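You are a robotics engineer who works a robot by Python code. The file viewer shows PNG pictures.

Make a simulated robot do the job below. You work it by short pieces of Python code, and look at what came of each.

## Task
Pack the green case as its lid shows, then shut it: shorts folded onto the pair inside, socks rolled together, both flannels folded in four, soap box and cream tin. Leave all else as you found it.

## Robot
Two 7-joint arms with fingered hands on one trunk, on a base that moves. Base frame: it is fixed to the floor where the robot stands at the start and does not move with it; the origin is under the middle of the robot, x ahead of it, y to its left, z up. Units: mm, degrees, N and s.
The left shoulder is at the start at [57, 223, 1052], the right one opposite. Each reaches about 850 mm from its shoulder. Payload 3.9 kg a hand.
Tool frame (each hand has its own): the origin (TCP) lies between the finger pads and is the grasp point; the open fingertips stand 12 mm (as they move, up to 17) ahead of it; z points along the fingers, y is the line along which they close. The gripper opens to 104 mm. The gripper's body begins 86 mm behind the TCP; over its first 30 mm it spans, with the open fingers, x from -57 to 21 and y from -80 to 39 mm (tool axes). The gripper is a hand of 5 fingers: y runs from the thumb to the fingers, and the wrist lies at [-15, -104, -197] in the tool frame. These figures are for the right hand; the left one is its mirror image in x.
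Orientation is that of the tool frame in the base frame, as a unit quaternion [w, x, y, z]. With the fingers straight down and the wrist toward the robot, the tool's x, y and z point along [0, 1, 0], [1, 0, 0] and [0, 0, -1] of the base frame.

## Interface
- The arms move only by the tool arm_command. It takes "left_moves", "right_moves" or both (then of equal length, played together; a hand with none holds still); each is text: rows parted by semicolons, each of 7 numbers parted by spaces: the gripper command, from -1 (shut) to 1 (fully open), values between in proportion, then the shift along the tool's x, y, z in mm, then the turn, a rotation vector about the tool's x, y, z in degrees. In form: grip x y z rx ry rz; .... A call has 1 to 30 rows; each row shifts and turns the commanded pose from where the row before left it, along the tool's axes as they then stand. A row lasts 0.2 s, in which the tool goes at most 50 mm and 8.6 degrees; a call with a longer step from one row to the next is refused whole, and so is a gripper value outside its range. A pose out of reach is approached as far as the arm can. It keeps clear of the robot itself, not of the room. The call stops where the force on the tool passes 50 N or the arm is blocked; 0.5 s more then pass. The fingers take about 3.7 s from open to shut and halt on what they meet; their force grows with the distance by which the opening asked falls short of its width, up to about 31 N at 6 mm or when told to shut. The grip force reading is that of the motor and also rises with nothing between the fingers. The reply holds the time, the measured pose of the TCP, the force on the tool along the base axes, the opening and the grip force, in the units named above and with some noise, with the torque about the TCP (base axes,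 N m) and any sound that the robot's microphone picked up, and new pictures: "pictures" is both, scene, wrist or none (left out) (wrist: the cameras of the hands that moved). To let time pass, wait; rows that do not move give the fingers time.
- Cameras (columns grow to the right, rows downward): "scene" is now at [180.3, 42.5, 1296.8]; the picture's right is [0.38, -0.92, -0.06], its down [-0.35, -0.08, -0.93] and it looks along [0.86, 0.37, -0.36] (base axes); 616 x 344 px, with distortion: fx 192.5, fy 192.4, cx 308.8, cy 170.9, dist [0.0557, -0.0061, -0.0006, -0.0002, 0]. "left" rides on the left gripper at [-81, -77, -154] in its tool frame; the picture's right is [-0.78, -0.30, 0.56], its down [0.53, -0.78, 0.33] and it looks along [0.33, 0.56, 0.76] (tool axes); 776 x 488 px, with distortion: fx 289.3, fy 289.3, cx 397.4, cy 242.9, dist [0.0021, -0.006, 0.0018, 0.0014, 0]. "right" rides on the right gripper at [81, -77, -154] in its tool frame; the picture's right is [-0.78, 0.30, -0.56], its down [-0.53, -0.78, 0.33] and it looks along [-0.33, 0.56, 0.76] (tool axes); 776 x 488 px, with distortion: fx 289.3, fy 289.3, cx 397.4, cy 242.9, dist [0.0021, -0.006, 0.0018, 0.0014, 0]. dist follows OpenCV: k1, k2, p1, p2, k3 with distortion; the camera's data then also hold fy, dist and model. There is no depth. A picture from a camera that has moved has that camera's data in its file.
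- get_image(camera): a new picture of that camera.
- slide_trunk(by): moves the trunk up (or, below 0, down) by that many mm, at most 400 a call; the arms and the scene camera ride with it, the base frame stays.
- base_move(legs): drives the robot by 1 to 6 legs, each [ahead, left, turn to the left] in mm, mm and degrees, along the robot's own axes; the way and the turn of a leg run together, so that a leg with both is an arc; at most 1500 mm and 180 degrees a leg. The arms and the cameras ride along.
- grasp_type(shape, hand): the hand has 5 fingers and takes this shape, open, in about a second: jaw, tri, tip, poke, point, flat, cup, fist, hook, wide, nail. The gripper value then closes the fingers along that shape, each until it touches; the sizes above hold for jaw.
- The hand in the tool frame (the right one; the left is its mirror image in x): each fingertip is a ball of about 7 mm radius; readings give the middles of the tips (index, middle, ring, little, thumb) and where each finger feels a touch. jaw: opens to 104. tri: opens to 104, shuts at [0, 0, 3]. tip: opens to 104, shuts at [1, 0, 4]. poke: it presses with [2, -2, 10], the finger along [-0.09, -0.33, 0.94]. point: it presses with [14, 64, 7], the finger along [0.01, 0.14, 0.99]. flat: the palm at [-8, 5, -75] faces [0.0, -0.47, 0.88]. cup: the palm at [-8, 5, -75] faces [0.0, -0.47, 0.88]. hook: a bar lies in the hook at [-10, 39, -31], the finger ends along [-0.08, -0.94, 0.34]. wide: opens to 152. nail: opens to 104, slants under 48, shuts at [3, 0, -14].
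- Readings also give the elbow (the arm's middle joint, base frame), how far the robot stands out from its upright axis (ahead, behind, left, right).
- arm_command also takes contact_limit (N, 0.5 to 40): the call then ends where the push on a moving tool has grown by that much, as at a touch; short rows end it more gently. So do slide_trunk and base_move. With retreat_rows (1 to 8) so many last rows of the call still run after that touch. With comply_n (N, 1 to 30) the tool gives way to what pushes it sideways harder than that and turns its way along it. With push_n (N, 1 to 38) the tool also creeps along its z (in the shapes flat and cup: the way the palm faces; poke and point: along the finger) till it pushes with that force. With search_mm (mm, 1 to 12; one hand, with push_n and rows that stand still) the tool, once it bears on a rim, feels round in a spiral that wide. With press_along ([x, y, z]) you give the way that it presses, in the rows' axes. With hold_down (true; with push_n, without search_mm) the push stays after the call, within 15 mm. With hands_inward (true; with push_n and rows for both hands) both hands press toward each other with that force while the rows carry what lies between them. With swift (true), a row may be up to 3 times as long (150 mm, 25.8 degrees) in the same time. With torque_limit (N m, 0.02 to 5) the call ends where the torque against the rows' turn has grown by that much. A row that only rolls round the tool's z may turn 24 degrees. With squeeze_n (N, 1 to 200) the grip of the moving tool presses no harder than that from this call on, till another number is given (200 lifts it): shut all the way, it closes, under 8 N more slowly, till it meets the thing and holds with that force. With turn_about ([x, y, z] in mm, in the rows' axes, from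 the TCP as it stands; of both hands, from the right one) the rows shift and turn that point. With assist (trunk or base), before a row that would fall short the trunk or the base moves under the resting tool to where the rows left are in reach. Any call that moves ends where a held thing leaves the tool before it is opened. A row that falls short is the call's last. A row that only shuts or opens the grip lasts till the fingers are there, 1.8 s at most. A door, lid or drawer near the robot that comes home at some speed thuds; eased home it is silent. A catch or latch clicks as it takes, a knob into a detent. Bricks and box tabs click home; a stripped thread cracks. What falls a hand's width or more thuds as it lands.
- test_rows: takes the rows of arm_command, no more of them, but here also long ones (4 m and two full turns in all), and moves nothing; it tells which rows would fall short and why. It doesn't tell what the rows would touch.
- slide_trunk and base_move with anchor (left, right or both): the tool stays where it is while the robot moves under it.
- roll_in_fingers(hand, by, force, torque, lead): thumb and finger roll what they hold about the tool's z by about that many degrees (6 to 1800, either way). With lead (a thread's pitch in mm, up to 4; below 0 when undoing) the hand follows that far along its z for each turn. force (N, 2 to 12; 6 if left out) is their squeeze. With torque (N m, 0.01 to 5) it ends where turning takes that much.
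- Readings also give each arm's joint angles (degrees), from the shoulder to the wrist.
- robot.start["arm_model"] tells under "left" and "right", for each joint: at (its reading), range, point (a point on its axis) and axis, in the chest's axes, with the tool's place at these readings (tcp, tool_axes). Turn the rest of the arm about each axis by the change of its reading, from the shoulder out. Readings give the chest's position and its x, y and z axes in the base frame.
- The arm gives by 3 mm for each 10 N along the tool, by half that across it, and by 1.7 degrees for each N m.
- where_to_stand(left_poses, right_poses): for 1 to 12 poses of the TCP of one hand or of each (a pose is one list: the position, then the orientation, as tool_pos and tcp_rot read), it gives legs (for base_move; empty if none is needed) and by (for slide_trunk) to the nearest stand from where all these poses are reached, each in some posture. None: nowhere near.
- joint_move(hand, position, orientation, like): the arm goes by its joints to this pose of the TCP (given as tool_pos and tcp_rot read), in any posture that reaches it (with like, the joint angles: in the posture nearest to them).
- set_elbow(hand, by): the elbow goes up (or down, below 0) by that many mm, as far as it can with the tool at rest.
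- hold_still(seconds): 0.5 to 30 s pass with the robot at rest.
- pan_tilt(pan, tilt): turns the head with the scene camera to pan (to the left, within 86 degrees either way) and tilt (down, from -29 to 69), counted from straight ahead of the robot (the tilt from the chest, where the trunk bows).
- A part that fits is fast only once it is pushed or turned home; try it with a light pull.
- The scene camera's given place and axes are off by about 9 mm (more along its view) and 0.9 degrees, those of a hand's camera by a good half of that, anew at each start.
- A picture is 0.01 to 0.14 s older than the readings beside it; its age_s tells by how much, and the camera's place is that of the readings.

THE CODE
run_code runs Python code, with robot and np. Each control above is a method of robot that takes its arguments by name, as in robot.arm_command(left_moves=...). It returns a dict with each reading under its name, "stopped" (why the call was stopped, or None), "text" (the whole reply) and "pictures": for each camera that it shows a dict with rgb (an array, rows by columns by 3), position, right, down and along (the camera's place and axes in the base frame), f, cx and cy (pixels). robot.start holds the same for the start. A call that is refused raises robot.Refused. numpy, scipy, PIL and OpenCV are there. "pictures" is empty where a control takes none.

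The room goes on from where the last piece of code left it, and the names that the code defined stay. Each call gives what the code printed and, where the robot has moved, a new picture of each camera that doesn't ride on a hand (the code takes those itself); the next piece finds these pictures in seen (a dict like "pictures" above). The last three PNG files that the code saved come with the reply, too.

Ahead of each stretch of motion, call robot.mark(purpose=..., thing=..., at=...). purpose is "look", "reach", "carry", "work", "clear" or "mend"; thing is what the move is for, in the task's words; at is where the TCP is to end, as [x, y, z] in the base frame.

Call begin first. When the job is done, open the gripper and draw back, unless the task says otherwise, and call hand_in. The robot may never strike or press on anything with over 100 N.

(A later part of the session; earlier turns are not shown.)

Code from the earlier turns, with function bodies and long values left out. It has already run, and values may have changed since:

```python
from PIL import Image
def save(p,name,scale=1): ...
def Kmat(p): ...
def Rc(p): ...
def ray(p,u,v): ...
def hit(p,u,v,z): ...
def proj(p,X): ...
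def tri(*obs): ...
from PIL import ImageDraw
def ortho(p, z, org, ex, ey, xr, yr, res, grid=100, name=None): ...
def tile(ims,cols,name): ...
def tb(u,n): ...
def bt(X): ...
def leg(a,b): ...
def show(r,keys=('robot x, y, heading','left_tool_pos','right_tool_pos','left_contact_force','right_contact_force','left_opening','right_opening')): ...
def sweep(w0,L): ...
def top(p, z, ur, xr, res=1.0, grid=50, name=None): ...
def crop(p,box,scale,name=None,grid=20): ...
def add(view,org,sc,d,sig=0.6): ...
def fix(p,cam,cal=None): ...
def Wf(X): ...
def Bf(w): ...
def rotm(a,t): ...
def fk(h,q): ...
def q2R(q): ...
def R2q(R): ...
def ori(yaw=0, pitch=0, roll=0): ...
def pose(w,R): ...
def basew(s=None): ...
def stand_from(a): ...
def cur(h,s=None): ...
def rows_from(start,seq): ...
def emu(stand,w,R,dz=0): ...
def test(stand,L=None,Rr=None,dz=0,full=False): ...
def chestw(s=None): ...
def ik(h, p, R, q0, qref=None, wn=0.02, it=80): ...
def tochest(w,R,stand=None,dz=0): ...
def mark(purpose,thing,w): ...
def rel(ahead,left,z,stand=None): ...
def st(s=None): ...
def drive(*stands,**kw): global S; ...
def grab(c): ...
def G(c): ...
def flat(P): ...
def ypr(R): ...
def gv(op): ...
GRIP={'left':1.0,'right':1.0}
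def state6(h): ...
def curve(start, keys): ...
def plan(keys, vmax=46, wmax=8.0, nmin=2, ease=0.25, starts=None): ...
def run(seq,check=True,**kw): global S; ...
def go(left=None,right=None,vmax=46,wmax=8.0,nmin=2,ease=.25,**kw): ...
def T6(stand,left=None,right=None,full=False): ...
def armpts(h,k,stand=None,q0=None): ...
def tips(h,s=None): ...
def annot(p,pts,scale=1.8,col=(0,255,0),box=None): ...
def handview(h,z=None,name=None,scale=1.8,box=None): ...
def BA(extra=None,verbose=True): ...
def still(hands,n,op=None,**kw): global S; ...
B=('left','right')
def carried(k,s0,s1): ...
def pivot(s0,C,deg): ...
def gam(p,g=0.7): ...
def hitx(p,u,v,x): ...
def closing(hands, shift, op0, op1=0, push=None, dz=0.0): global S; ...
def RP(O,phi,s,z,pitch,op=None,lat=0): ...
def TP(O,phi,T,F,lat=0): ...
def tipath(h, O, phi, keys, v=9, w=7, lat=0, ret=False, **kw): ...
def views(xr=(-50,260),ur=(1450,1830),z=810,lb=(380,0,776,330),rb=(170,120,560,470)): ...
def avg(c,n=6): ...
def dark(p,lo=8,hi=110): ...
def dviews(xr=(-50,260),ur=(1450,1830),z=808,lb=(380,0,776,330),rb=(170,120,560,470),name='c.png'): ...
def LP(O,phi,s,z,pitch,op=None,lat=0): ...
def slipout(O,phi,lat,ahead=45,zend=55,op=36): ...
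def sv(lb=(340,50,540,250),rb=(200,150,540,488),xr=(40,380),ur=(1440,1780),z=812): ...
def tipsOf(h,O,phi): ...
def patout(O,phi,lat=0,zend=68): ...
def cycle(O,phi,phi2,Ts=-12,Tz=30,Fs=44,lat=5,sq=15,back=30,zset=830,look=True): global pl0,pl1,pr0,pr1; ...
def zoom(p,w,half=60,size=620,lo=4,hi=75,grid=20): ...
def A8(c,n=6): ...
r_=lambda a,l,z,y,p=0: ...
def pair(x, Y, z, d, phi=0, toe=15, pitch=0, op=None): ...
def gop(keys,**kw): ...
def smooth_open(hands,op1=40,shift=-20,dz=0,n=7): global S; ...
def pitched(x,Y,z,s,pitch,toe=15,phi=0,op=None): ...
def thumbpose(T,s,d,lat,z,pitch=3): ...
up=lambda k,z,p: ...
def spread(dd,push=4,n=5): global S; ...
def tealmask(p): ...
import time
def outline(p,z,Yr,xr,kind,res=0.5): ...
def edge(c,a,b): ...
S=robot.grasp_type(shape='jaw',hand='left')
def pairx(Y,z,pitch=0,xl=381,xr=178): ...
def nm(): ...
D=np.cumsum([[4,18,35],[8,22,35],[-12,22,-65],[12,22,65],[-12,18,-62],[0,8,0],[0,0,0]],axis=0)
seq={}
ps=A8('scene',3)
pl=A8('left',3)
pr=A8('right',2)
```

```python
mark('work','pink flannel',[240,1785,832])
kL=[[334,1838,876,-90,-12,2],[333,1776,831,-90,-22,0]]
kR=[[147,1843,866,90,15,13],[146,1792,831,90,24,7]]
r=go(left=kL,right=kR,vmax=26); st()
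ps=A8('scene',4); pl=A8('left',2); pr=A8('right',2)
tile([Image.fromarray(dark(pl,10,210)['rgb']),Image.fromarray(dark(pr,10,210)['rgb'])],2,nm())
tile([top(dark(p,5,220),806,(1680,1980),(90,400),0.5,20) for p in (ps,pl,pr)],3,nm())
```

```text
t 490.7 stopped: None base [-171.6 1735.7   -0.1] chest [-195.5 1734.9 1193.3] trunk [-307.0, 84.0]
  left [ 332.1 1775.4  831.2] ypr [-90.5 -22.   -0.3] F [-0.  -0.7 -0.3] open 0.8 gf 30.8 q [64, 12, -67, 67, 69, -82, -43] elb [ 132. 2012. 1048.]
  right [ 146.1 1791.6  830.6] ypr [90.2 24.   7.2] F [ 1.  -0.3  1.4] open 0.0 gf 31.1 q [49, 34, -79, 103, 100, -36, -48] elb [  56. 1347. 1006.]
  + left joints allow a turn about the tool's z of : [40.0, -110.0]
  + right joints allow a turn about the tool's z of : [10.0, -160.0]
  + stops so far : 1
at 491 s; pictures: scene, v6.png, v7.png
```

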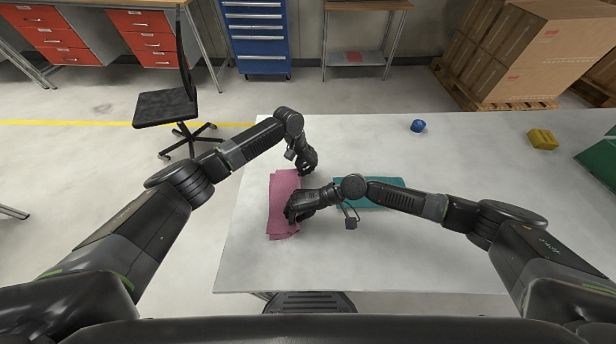

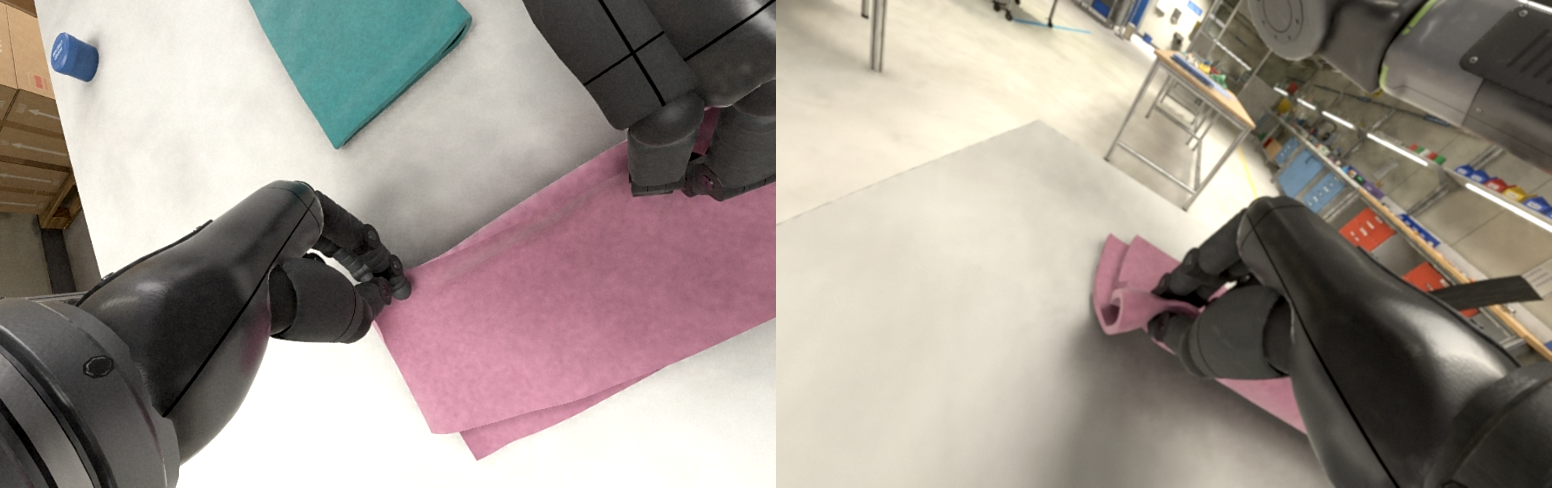

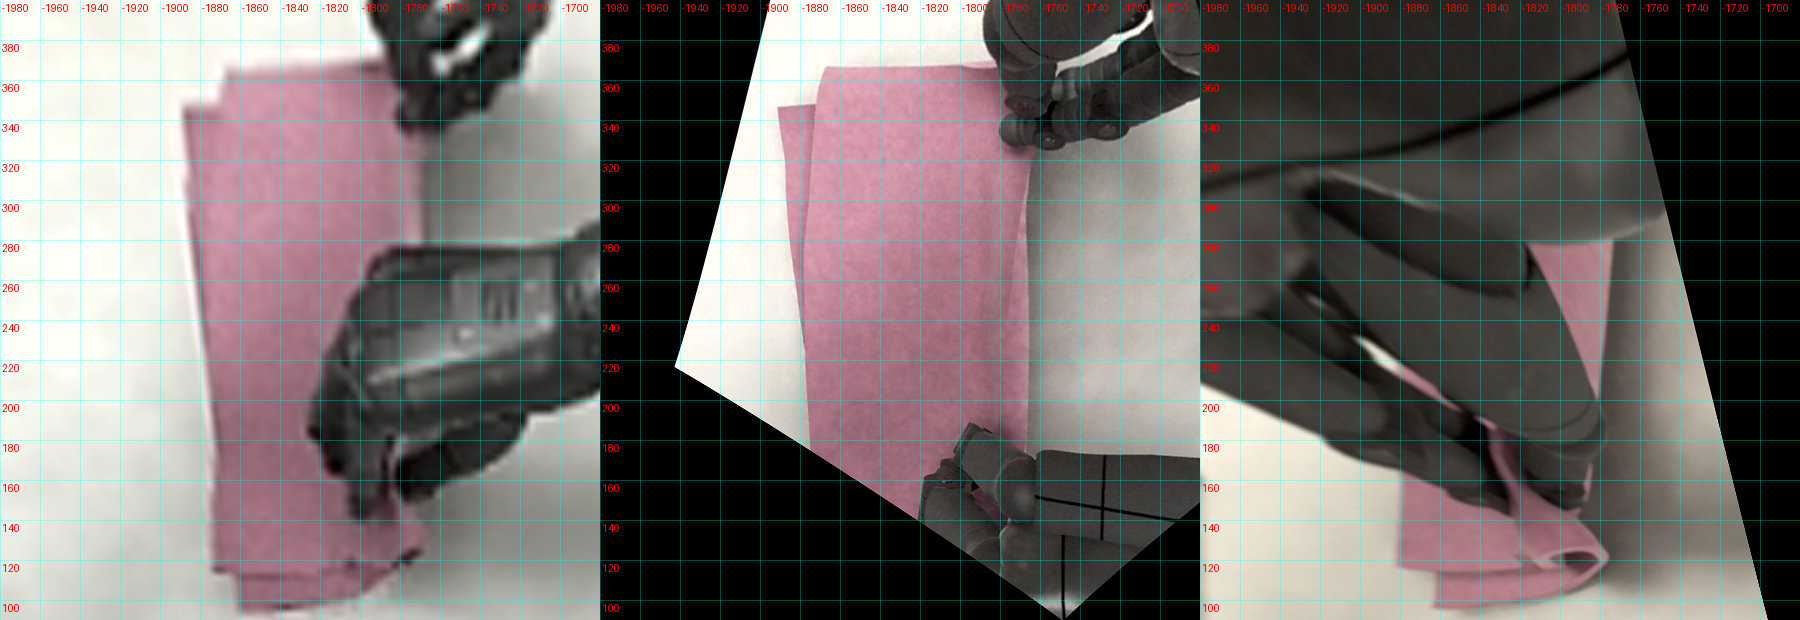

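```python
mark('clear','pink flannel',[240,1810,895])
smooth_open(B,26,{'left':4,'right':-4},-6,4)
r=go(left=[[333,1768,866,-90,-18,0,45],[350,1815,895,-90,-4,0,60]],right=[[146,1782,866,86,18,5,45],[142,1820,895,45,4,0,60]],vmax=30); st()
ps=A8('scene',6); pl=A8('left',3); pr=A8('right',3)
tile([Image.fromarray(dark(pl,10,210)['rgb']),Image.fromarray(dark(pr,10,210)['rgb'])],2,nm())
tile([top(dark(p,5,220),805,(1690,1970),(80,400),0.46,20) for p in (ps,pl,pr)],3,nm())
for y in (5,15,25):
    print(y,T6(None,[[358,1842,860,-90,0,0],[358,1842,815,-90,0,0],[342,1862,850,-82,0,0],[342,1862,820,-82,0,0]],[[138,1868,860,y,0,0],[138,1868,815,y,0,0],[120,1858,850,y+8,0,0],[120,1858,820,y+8,0,0]],True))
```

```text
t 495.2 stopped: None base [-171.6 1735.7   -0.1] chest [-195.5 1735.9 1192.6] trunk [-307.0, 84.0]
  left [ 349.8 1814.5  895. ] ypr [-89.9  -4.4   0. ] F [ 0.4 -0.2 -0.2] open 60.8 gf 0.2 q [62, 23, -55, 73, 83, -81, -52] elb [ 117. 2072. 1052.]
  right [ 142.4 1819.3  895.8] ypr [44.8  4.1  0.2] F [0.3 0.2 0.5] open 57.8 gf 0.0 q [55, 17, -80, 125, 26, -82, 52] elb [ 102. 1434. 1005.]
  + left joints allow a turn about the tool's z of : [70.0, -130.0]
  + right joints allow a turn about the tool's z of : [40.0, -230.0]
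  + stops so far : 1
5 every row is in reach
15 every row is in reach
25 every row is in reach
at 495 s; pictures: scene, v8.png, v9.png
```

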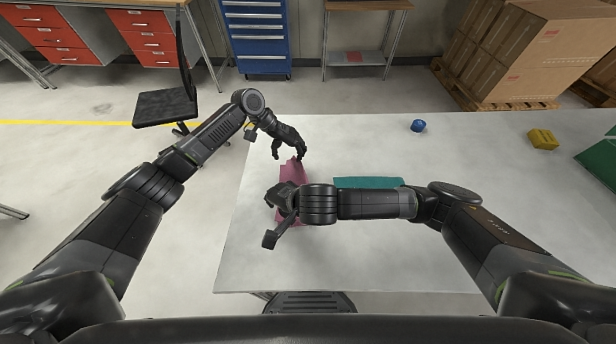

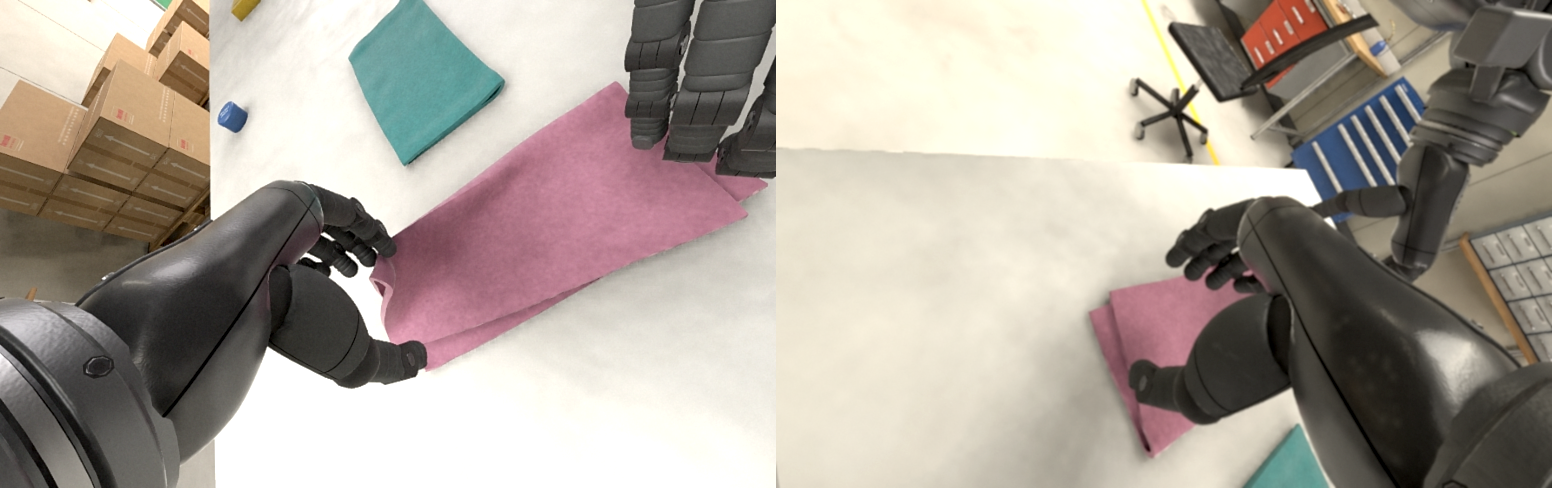

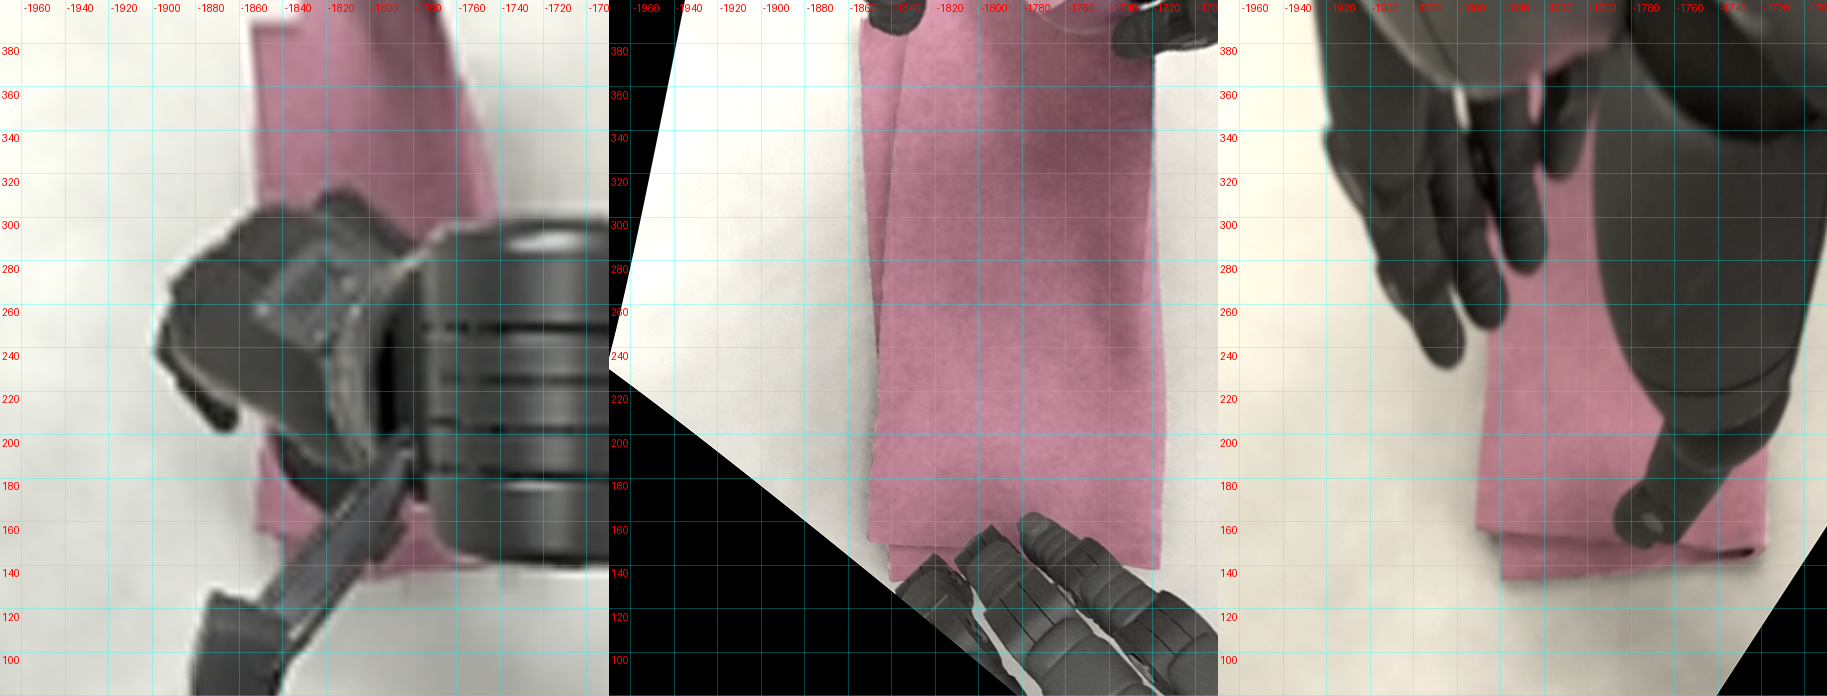

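```python
pl=A8('left',6); ps=A8('scene',10); pr=A8('right',6)
tile([crop(dark(pl,10,170),(310,200,450,380),5,grid=20),crop(dark(ps,10,190),(270,130,320,195),13,grid=10)],2,nm())
print(S['left_fingertips']); print(np.round(tips('left')))
print([l for l in S['text'].split('\n') if 'touch' in l or 'feel' in l])
```

```text
[[-6.3, 36.8, 4.3], [11.7, 38.2, 4.4], [27.3, 37.3, 0.2], [42.8, 40.3, -12.4], [-0.3, -37.6, 3.2]]
[[ 344. 1778.  888.]
 [ 362. 1777.  888.]
 [ 377. 1777.  892.]
 [ 393. 1773.  904.]
 [ 349. 1852.  895.]]
[]
at 495 s; pictures: v10.png
```

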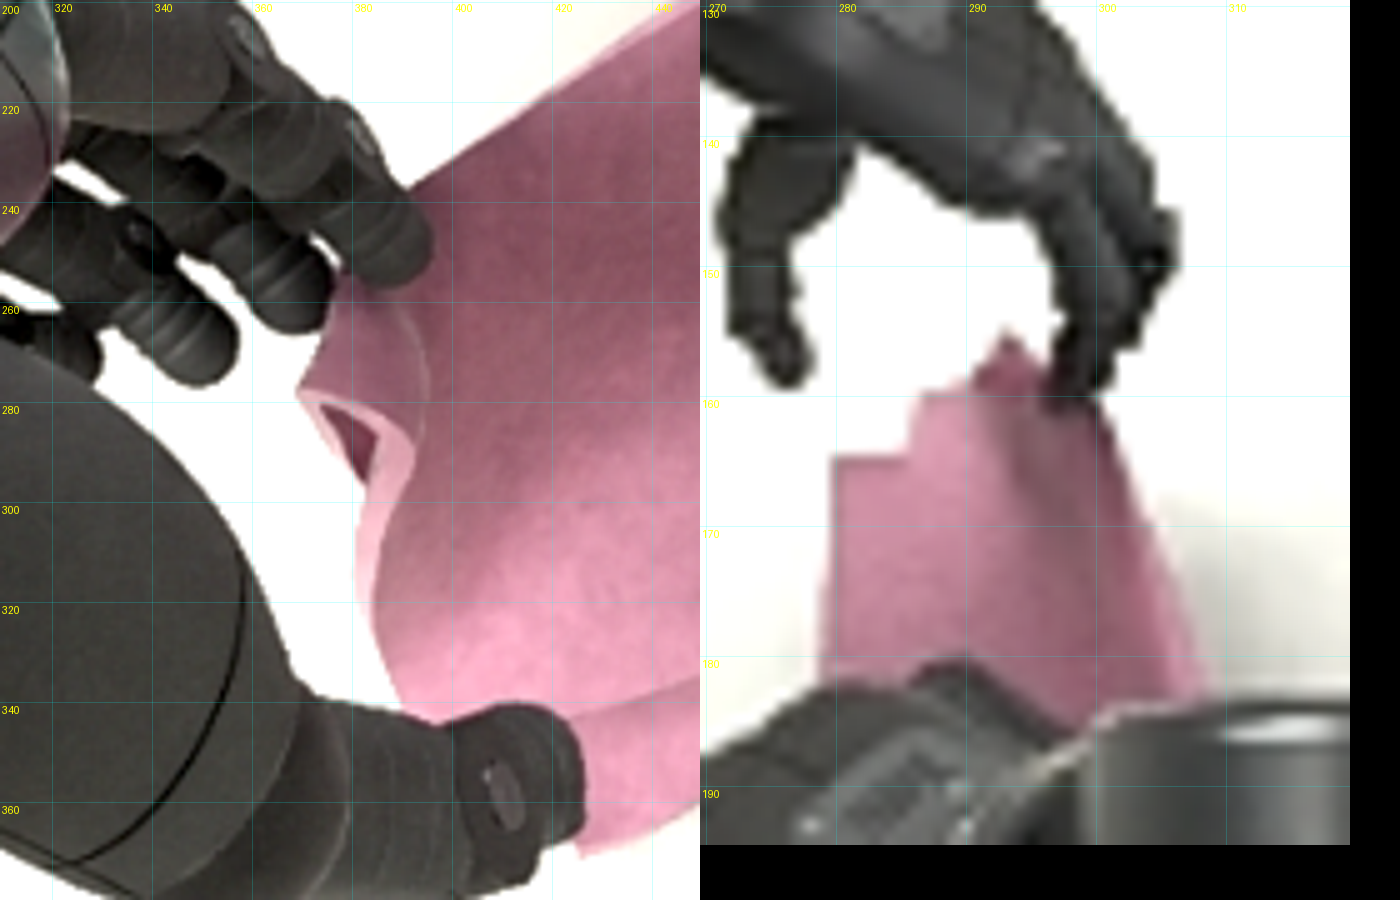

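```python
mark('mend','pink flannel',[368,1765,832])
r=go(left=[[362,1785,866,-90,-8,0,60],[368,1765,832,-90,-12,0,60]],right=[[145,1830,892,30,2,0,60],[150,1838,885,15,0,0,60]],vmax=24); st()
S=robot.grasp_type(shape='tip',hand='left'); GRIP['left']=1.0; st()
ps=A8('scene',6); pl=A8('left',3); pr=A8('right',3)
tile([Image.fromarray(dark(pl,10,210)['rgb']),Image.fromarray(dark(pr,10,210)['rgb'])],2,nm())
tile([top(dark(p,5,220),805,(1660,1940),(110,430),0.46,20) for p in (ps,pl,pr)],3,nm())
```

```text
t 496.8 stopped: None base [-171.6 1735.7   -0.1] chest [-195.6 1736.  1192.8] trunk [-307.0, 84.0]
  left [ 368.4 1764.7  832.3] ypr [-89.9 -11.5   0.2] F [ 0.3 -0.3  0.1] open 60.8 gf 0.1 q [64, 10, -61, 57, 75, -76, -54] elb [ 133. 2002. 1048.]
  right [ 149.7 1838.2  884.2] ypr [15.1  0.  -0.1] F [0.3 0.2 0.1] open 57.8 gf 0.0 q [51, 3, -80, 116, 16, -105, 74] elb [  94. 1513.  981.]
  + left joints allow a turn about the tool's z of : [30.0, -80.0]
  + right joints allow a turn about the tool's z of : [60.0, -150.0]
  + stops so far : 1
t 497.8 stopped: None base [-171.6 1735.7   -0.1] chest [-195.4 1736.  1192.8] trunk [-307.0, 84.0]
  left [ 368.4 1764.7  832.1] ypr [-89.9 -11.5   0.2] F [ 0.2 -0.3 -0.3] open 90.2 gf 0.0 q [64, 10, -61, 57, 75, -76, -54] elb [ 133. 2002. 1048.]
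  right [ 149.8 1838.2  884.2] ypr [15.3  0.  -0.1] F [0.4 0.1 0.1] open 57.8 gf 0.0 q [51, 3, -80, 116, 16, -105, 74] elb [  94. 1513.  981.]
  + stops so far : 1
at 499 s; pictures: scene, v11.png, v12.png
```

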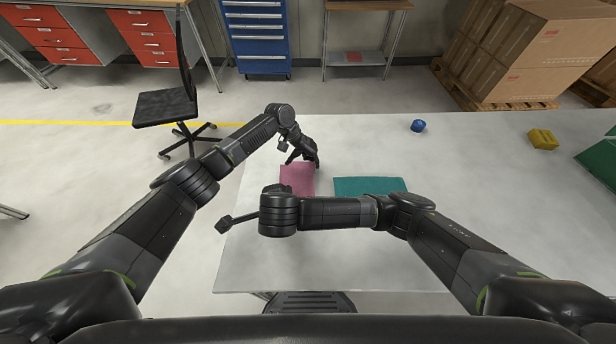

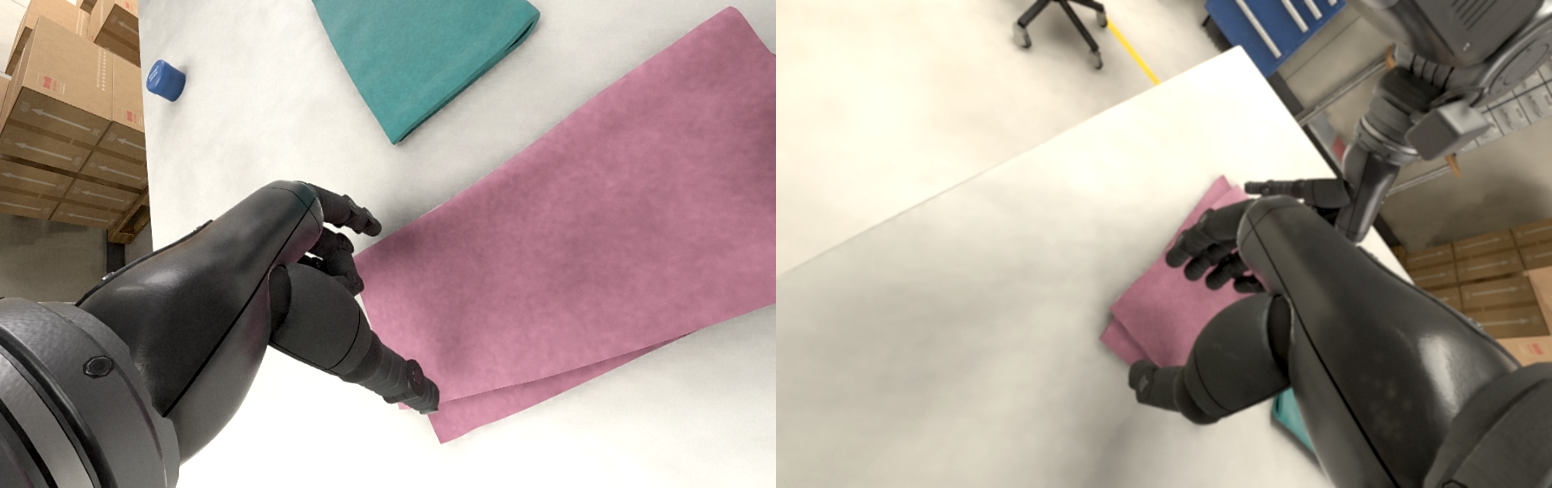

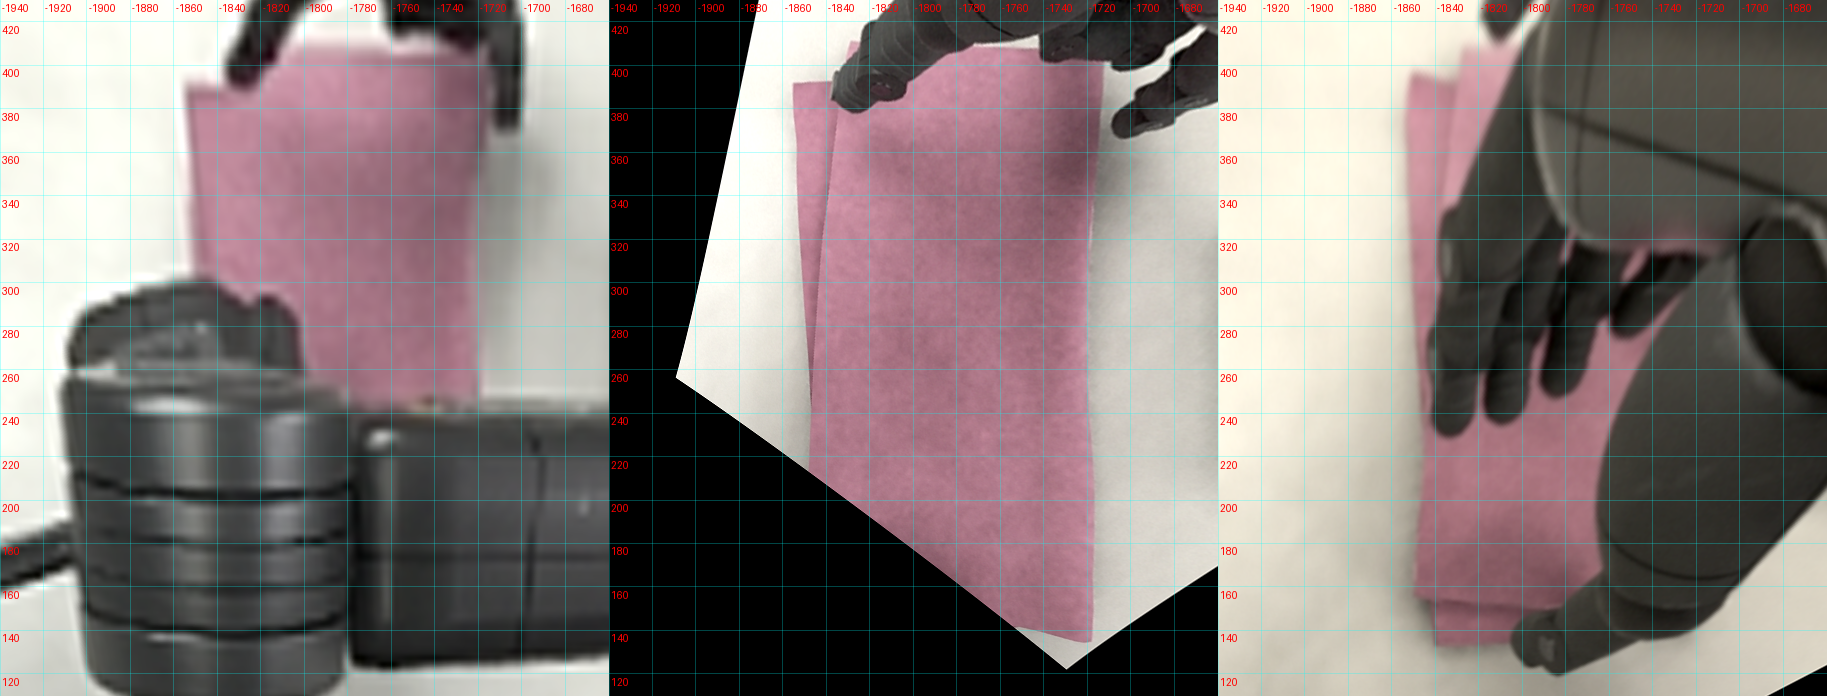

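```python
mark('mend','pink flannel',[292,1823,816])
S=robot.grasp_type(shape='tip',hand='right'); GRIP['right']=1.0
r=go(left=[[385,1785,850,-90,-5,0,25],[403.5,1802.5,830,-90,0,0,25]],right=[[168,1842,860,8,0,0,25],[180,1844,830,1,0,0,25]],vmax=6,wmax=2); st()
pl=A8('left',5); pr=A8('right',5)
def withtips(p,h,z,c,half=75,size=780):
    t=tips(h)[[0,4]]; u,v=proj(p,Bf(c))[0]; u=int(u);v=int(v); box=(u-half,v-half,u+half,v+half); sc=size/(2*half)
    im=crop(dark(p,10,200),box,sc,grid=0); d=ImageDraw.Draw(im)
    for a in t:
        for w,col in ((a,'yellow'),([a[0],a[1],z],'cyan')):
            x,y=(proj(p,Bf(w))[0]+.5-np.array(box[:2]))*sc; d.ellipse([x-4,y-4,x+4,y+4],outline=col,width=2)
    return im
tile([withtips(pl,'left',806,[403,1803,815]),withtips(pr,'right',806,[180,1844,815])],2,nm())
tile([top(dark(pl,5,200),806,(1760,1880),(330,450),0.15,10),top(dark(pr,5,200),806,(1780,1900),(110,230),0.15,10)],2,nm())
print(np.round(tips('left'),1)[[0,4]],np.round(tips('right'),1)[[0,4]])
```

```text
t 504.2 stopped: None base [-171.6 1735.7   -0.1] chest [-195.3 1736.3 1192.8] trunk [-307.0, 84.0]
  left [ 403.5 1803.   830.6] ypr [-89.9  -0.4  -0.4] F [ 0.2  0.2 -0.4] open 23.8 gf 0.0 q [64, 11, -53, 43, 84, -76, -72] elb [ 134. 2009. 1050.]
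  right [ 179.1 1843.8  829.5] ypr [ 1.1 -0.1 -0.2] F [0.1 0.2 0.3] open 23.8 gf 0.0 q [46, 0, -81, 103, 8, -104, 82] elb [  76. 1531.  961.]
  + left joints allow a turn about the tool's z of : [10.0, -140.0]
  + right joints allow a turn about the tool's z of : [20.0, -190.0]
  + stops so far : 1
[[ 403.5 1783.8  826.7]
 [ 403.1 1823.3  827.8]] [[ 198.5 1844.1  825.9]
 [ 158.5 1844.   827. ]]
at 504 s; pictures: scene, v13.png, v14.png
```

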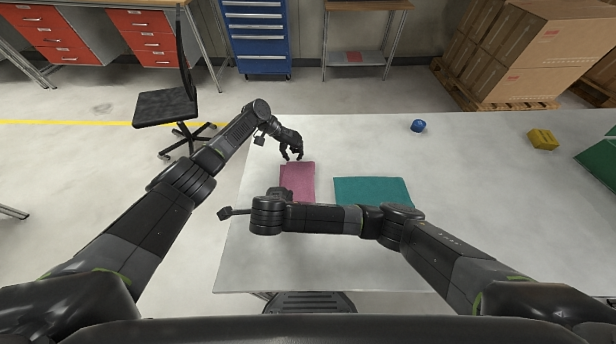

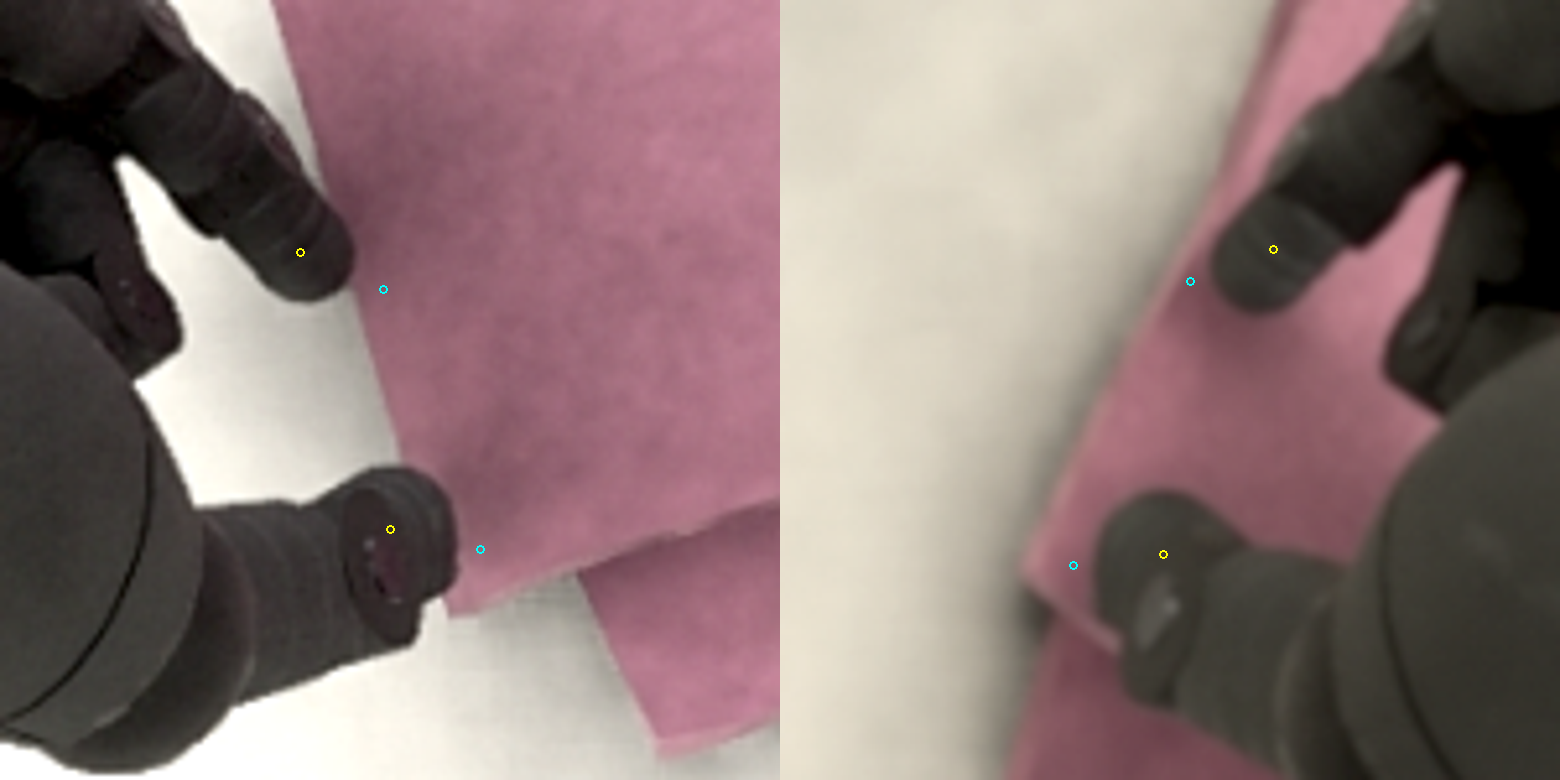

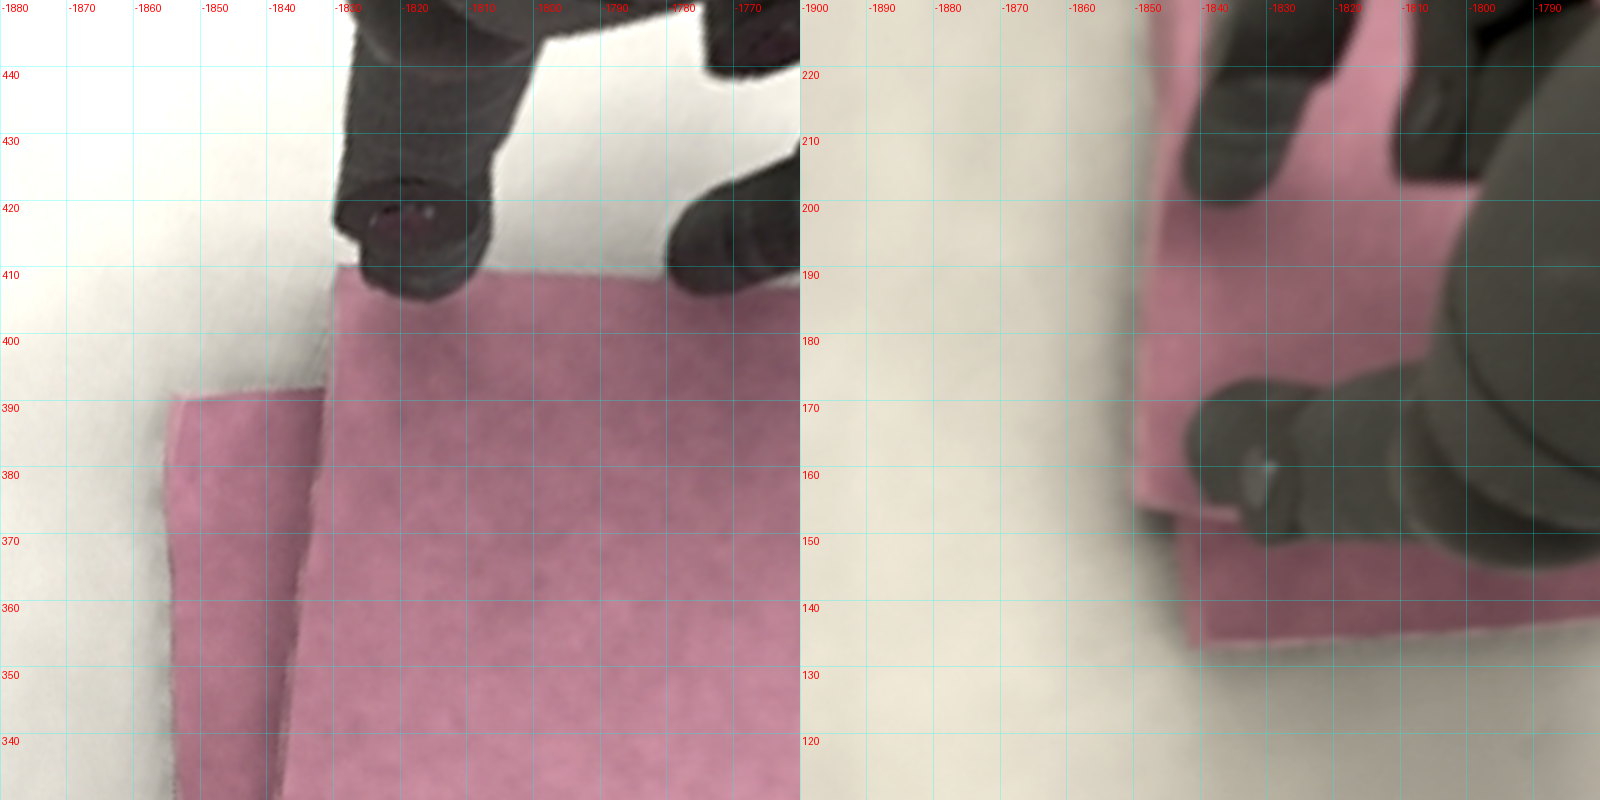

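```python
mark('mend','pink flannel',[404,1803,815])
r=go(left=[[404.3,1802.5,817,-91.5,0,0,25]],vmax=10)
still(('left',),3,push_n=3); st()
closing(('left',),12,25,0,push=3); st(); print(S['left_fingertips'])
l1=A8('left',2)
if S['left_gripper_force']>15:
    mark('mend','pink flannel',[390,1816,820])
    r=go(left=[[402,1794,836,-90,0,0],[392,1812,838,-85,0,0],[390,1817,824,-84,0,0]],vmax=10); st()
pl=A8('left',3); pr=A8('right',3)
tile([Image.fromarray(dark(l1,10,210)['rgb']),Image.fromarray(dark(pl,10,210)['rgb'])],2,nm())
tile([top(dark(p,5,220),805,(1680,1900),(110,430),0.42,20) for p in (pl,pr,A8('scene',5))],3,nm())
```

```text
t 505.8 stopped: None base [-171.6 1735.7   -0.1] chest [-195.7 1736.3 1192.8] trunk [-307.0, 84.0]
  left [ 404.4 1802.3  815.3] ypr [-91.7   0.2  -0.1] F [-0.2  0.3  2.3] open 24.0 gf 0.1 q [63, 10, -52, 38, 84, -75, -77] elb [ 135. 1998. 1049.]
  right [ 178.9 1843.7  829.6] ypr [ 1.1 -0.1 -0.2] F [0.2 0.1 0.4] open 23.8 gf 0.1 q [46, 0, -81, 103, 8, -104, 82] elb [  76. 1531.  961.]
  + left_mean force : [0.1, -0.29, 1.37]
  + right_mean force : [-0.05, -0.21, 0.38]
  + left joints allow a turn about the tool's z of : [10.0, -140.0]
  + stops so far : 1
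t 507.6 stopped: None base [-171.6 1735.7   -0.1] chest [-196.  1736.2 1192.8] trunk [-307.0, 84.0]
  left [ 403.7 1790.1  815.7] ypr [-91.7   0.4   0. ] F [-0.2  0.2  2.5] open 0.0 gf 31.0 q [63, 8, -52, 38, 84, -75, -76] elb [ 135. 1991. 1049.]
  right [ 178.8 1843.7  829.7] ypr [ 1.1 -0.1 -0.2] F [0.  0.1 0.4] open 23.8 gf 0.0 q [46, 0, -81, 103, 8, -104, 82] elb [  76. 1531.  961.]
  + left joints allow a turn about the tool's z of : [10.0, -130.0]
  + stops so far : 1
[[-1.6, 6.0, 5.2], [8.8, -3.2, -51.3], [24.4, -7.1, -58.7], [36.3, -7.7, -65.5], [0.3, -8.2, 2.8]]
t 509.9 stopped: None base [-171.6 1735.7   -0.1] chest [-195.5 1736.5 1192.8] trunk [-307.0, 84.0]
  left [ 389.9 1817.6  822.6] ypr [-84.2  -0.1   0. ] F [ 0.4  0.1 -0.4] open 0.0 gf 31.0 q [58, 17, -52, 55, 81, -72, -63] elb [ 114. 2041. 1029.]
  right [ 179.1 1843.9  829.6] ypr [ 1.1 -0.1 -0.2] F [0.1 0.2 0.4] open 23.8 gf 0.0 q [46, 0, -81, 103, 8, -104, 82] elb [  76. 1531.  961.]
  + left joints allow a turn about the tool's z of : [30.0, -130.0]
  + stops so far : 1
at 510 s; pictures: scene, v15.png, v16.png
```

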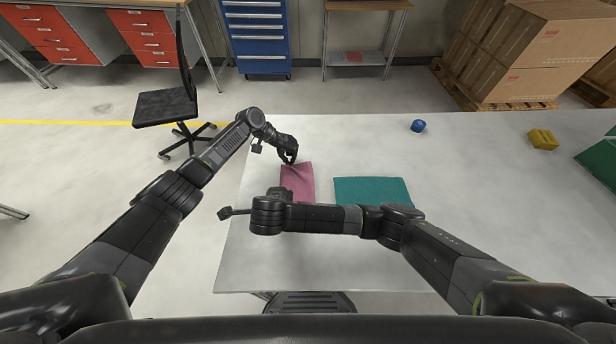

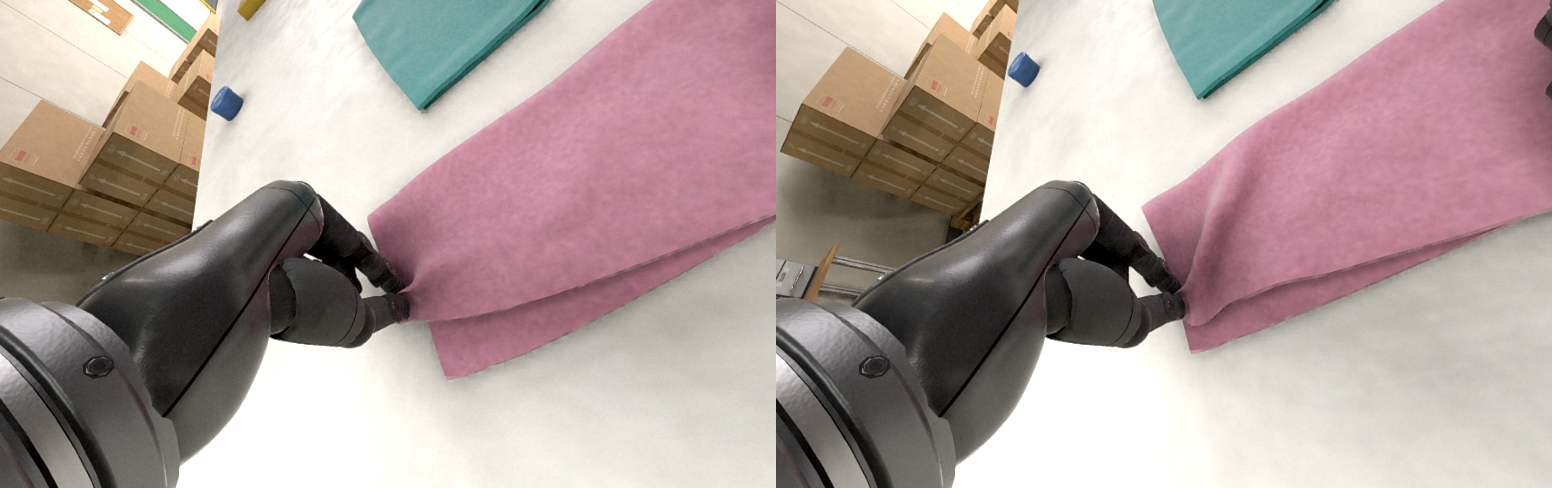

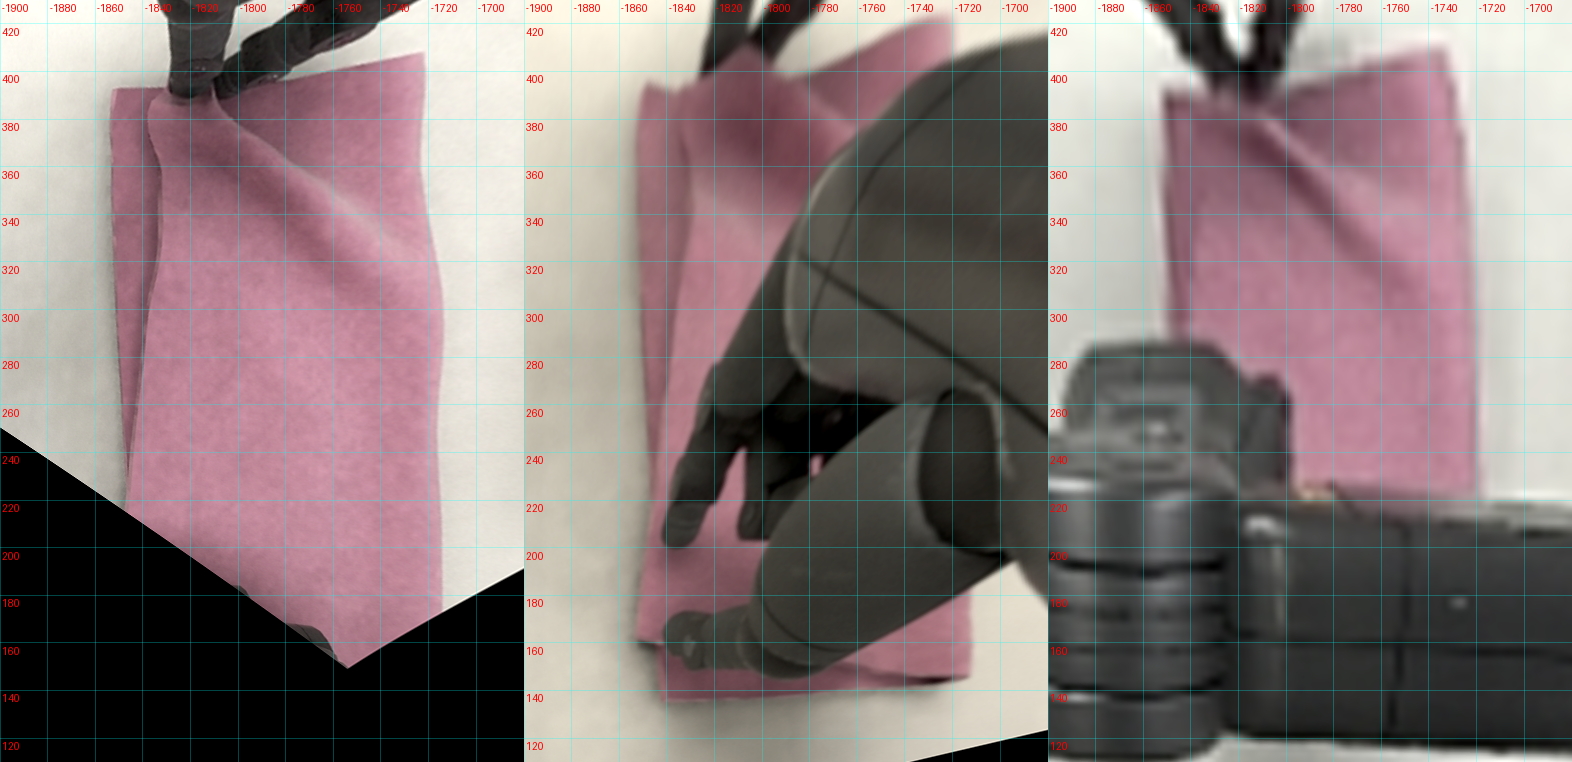

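```python
mark('mend','pink flannel',[125,1843,820])
r=go(left=[[387,1817.5,820,-84,0,0]],right=[[149,1846.5,824,1,-13,0]],vmax=14,wmax=5)
still(('left',),3,push_n=4)
still(('right',),4,push_n=2); st(); print(np.round(tips('right'),1)[[0,4]])
k=state6('right')
r=go(right=[[k[0]-24,k[1]-3,k[2]-0.5,*k[3:6]]],vmax=6); st(); print(np.round(tips('right'),1)[[0,4]])
pl=A8('left',3); pr=A8('right',3)
tile([Image.fromarray(dark(pl,10,210)['rgb']),Image.fromarray(dark(pr,10,210)['rgb'])],2,nm())
tile([top(dark(p,5,220),805,(1680,1900),(110,430),0.42,20) for p in (pl,pr,A8('scene',5))],3,nm())
```

```text
t 513.0 stopped: None base [-171.6 1735.7   -0.1] chest [-196.  1736.7 1192.8] trunk [-307.0, 84.0]
  left [ 387.3 1817.   817.3] ypr [-83.7   0.1   0.4] F [0.3 0.8 3.5] open 0.0 gf 31.0 q [57, 18, -52, 56, 81, -71, -62] elb [ 111. 2043. 1024.]
  right [ 149.2 1846.9  823. ] ypr [  0.7 -12.8   0.2] F [ 0.9 -0.   0.6] open 23.8 gf 0.2 q [44, -1, -75, 102, 18, -106, 79] elb [  66. 1540.  952.]
  + left_mean force : [0.05, -0.78, 3.48]
  + right_mean force : [-0.73, -0.33, 0.64]
  + right joints allow a turn about the tool's z of : [70.0, -190.0]
  + stops so far : 1
[[ 167.3 1847.1  815.2]
 [ 128.6 1847.3  825.1]]
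t 514.5 stopped: None base [-171.6 1735.7   -0.1] chest [-196.1 1736.6 1192.8] trunk [-307.0, 84.0]
  left [ 387.3 1817.   817.3] ypr [-83.7   0.1   0.4] F [0.3 0.8 3.5] open 0.0 gf 31.4 q [57, 18, -52, 56, 81, -71, -62] elb [ 111. 2043. 1024.]
  right [ 125.1 1843.9  822.6] ypr [  0.7 -12.7   0.3] F [0.8 0.  0.6] open 23.8 gf 0.0 q [42, -1, -77, 105, 16, -109, 81] elb [  57. 1539.  944.]
  + right joints allow a turn about the tool's z of : [10.0, -200.0]
  + stops so far : 1
[[ 143.3 1844.2  814.8]
 [ 104.5 1844.3  824.7]]
at 515 s; pictures: scene, v17.png, v18.png
```

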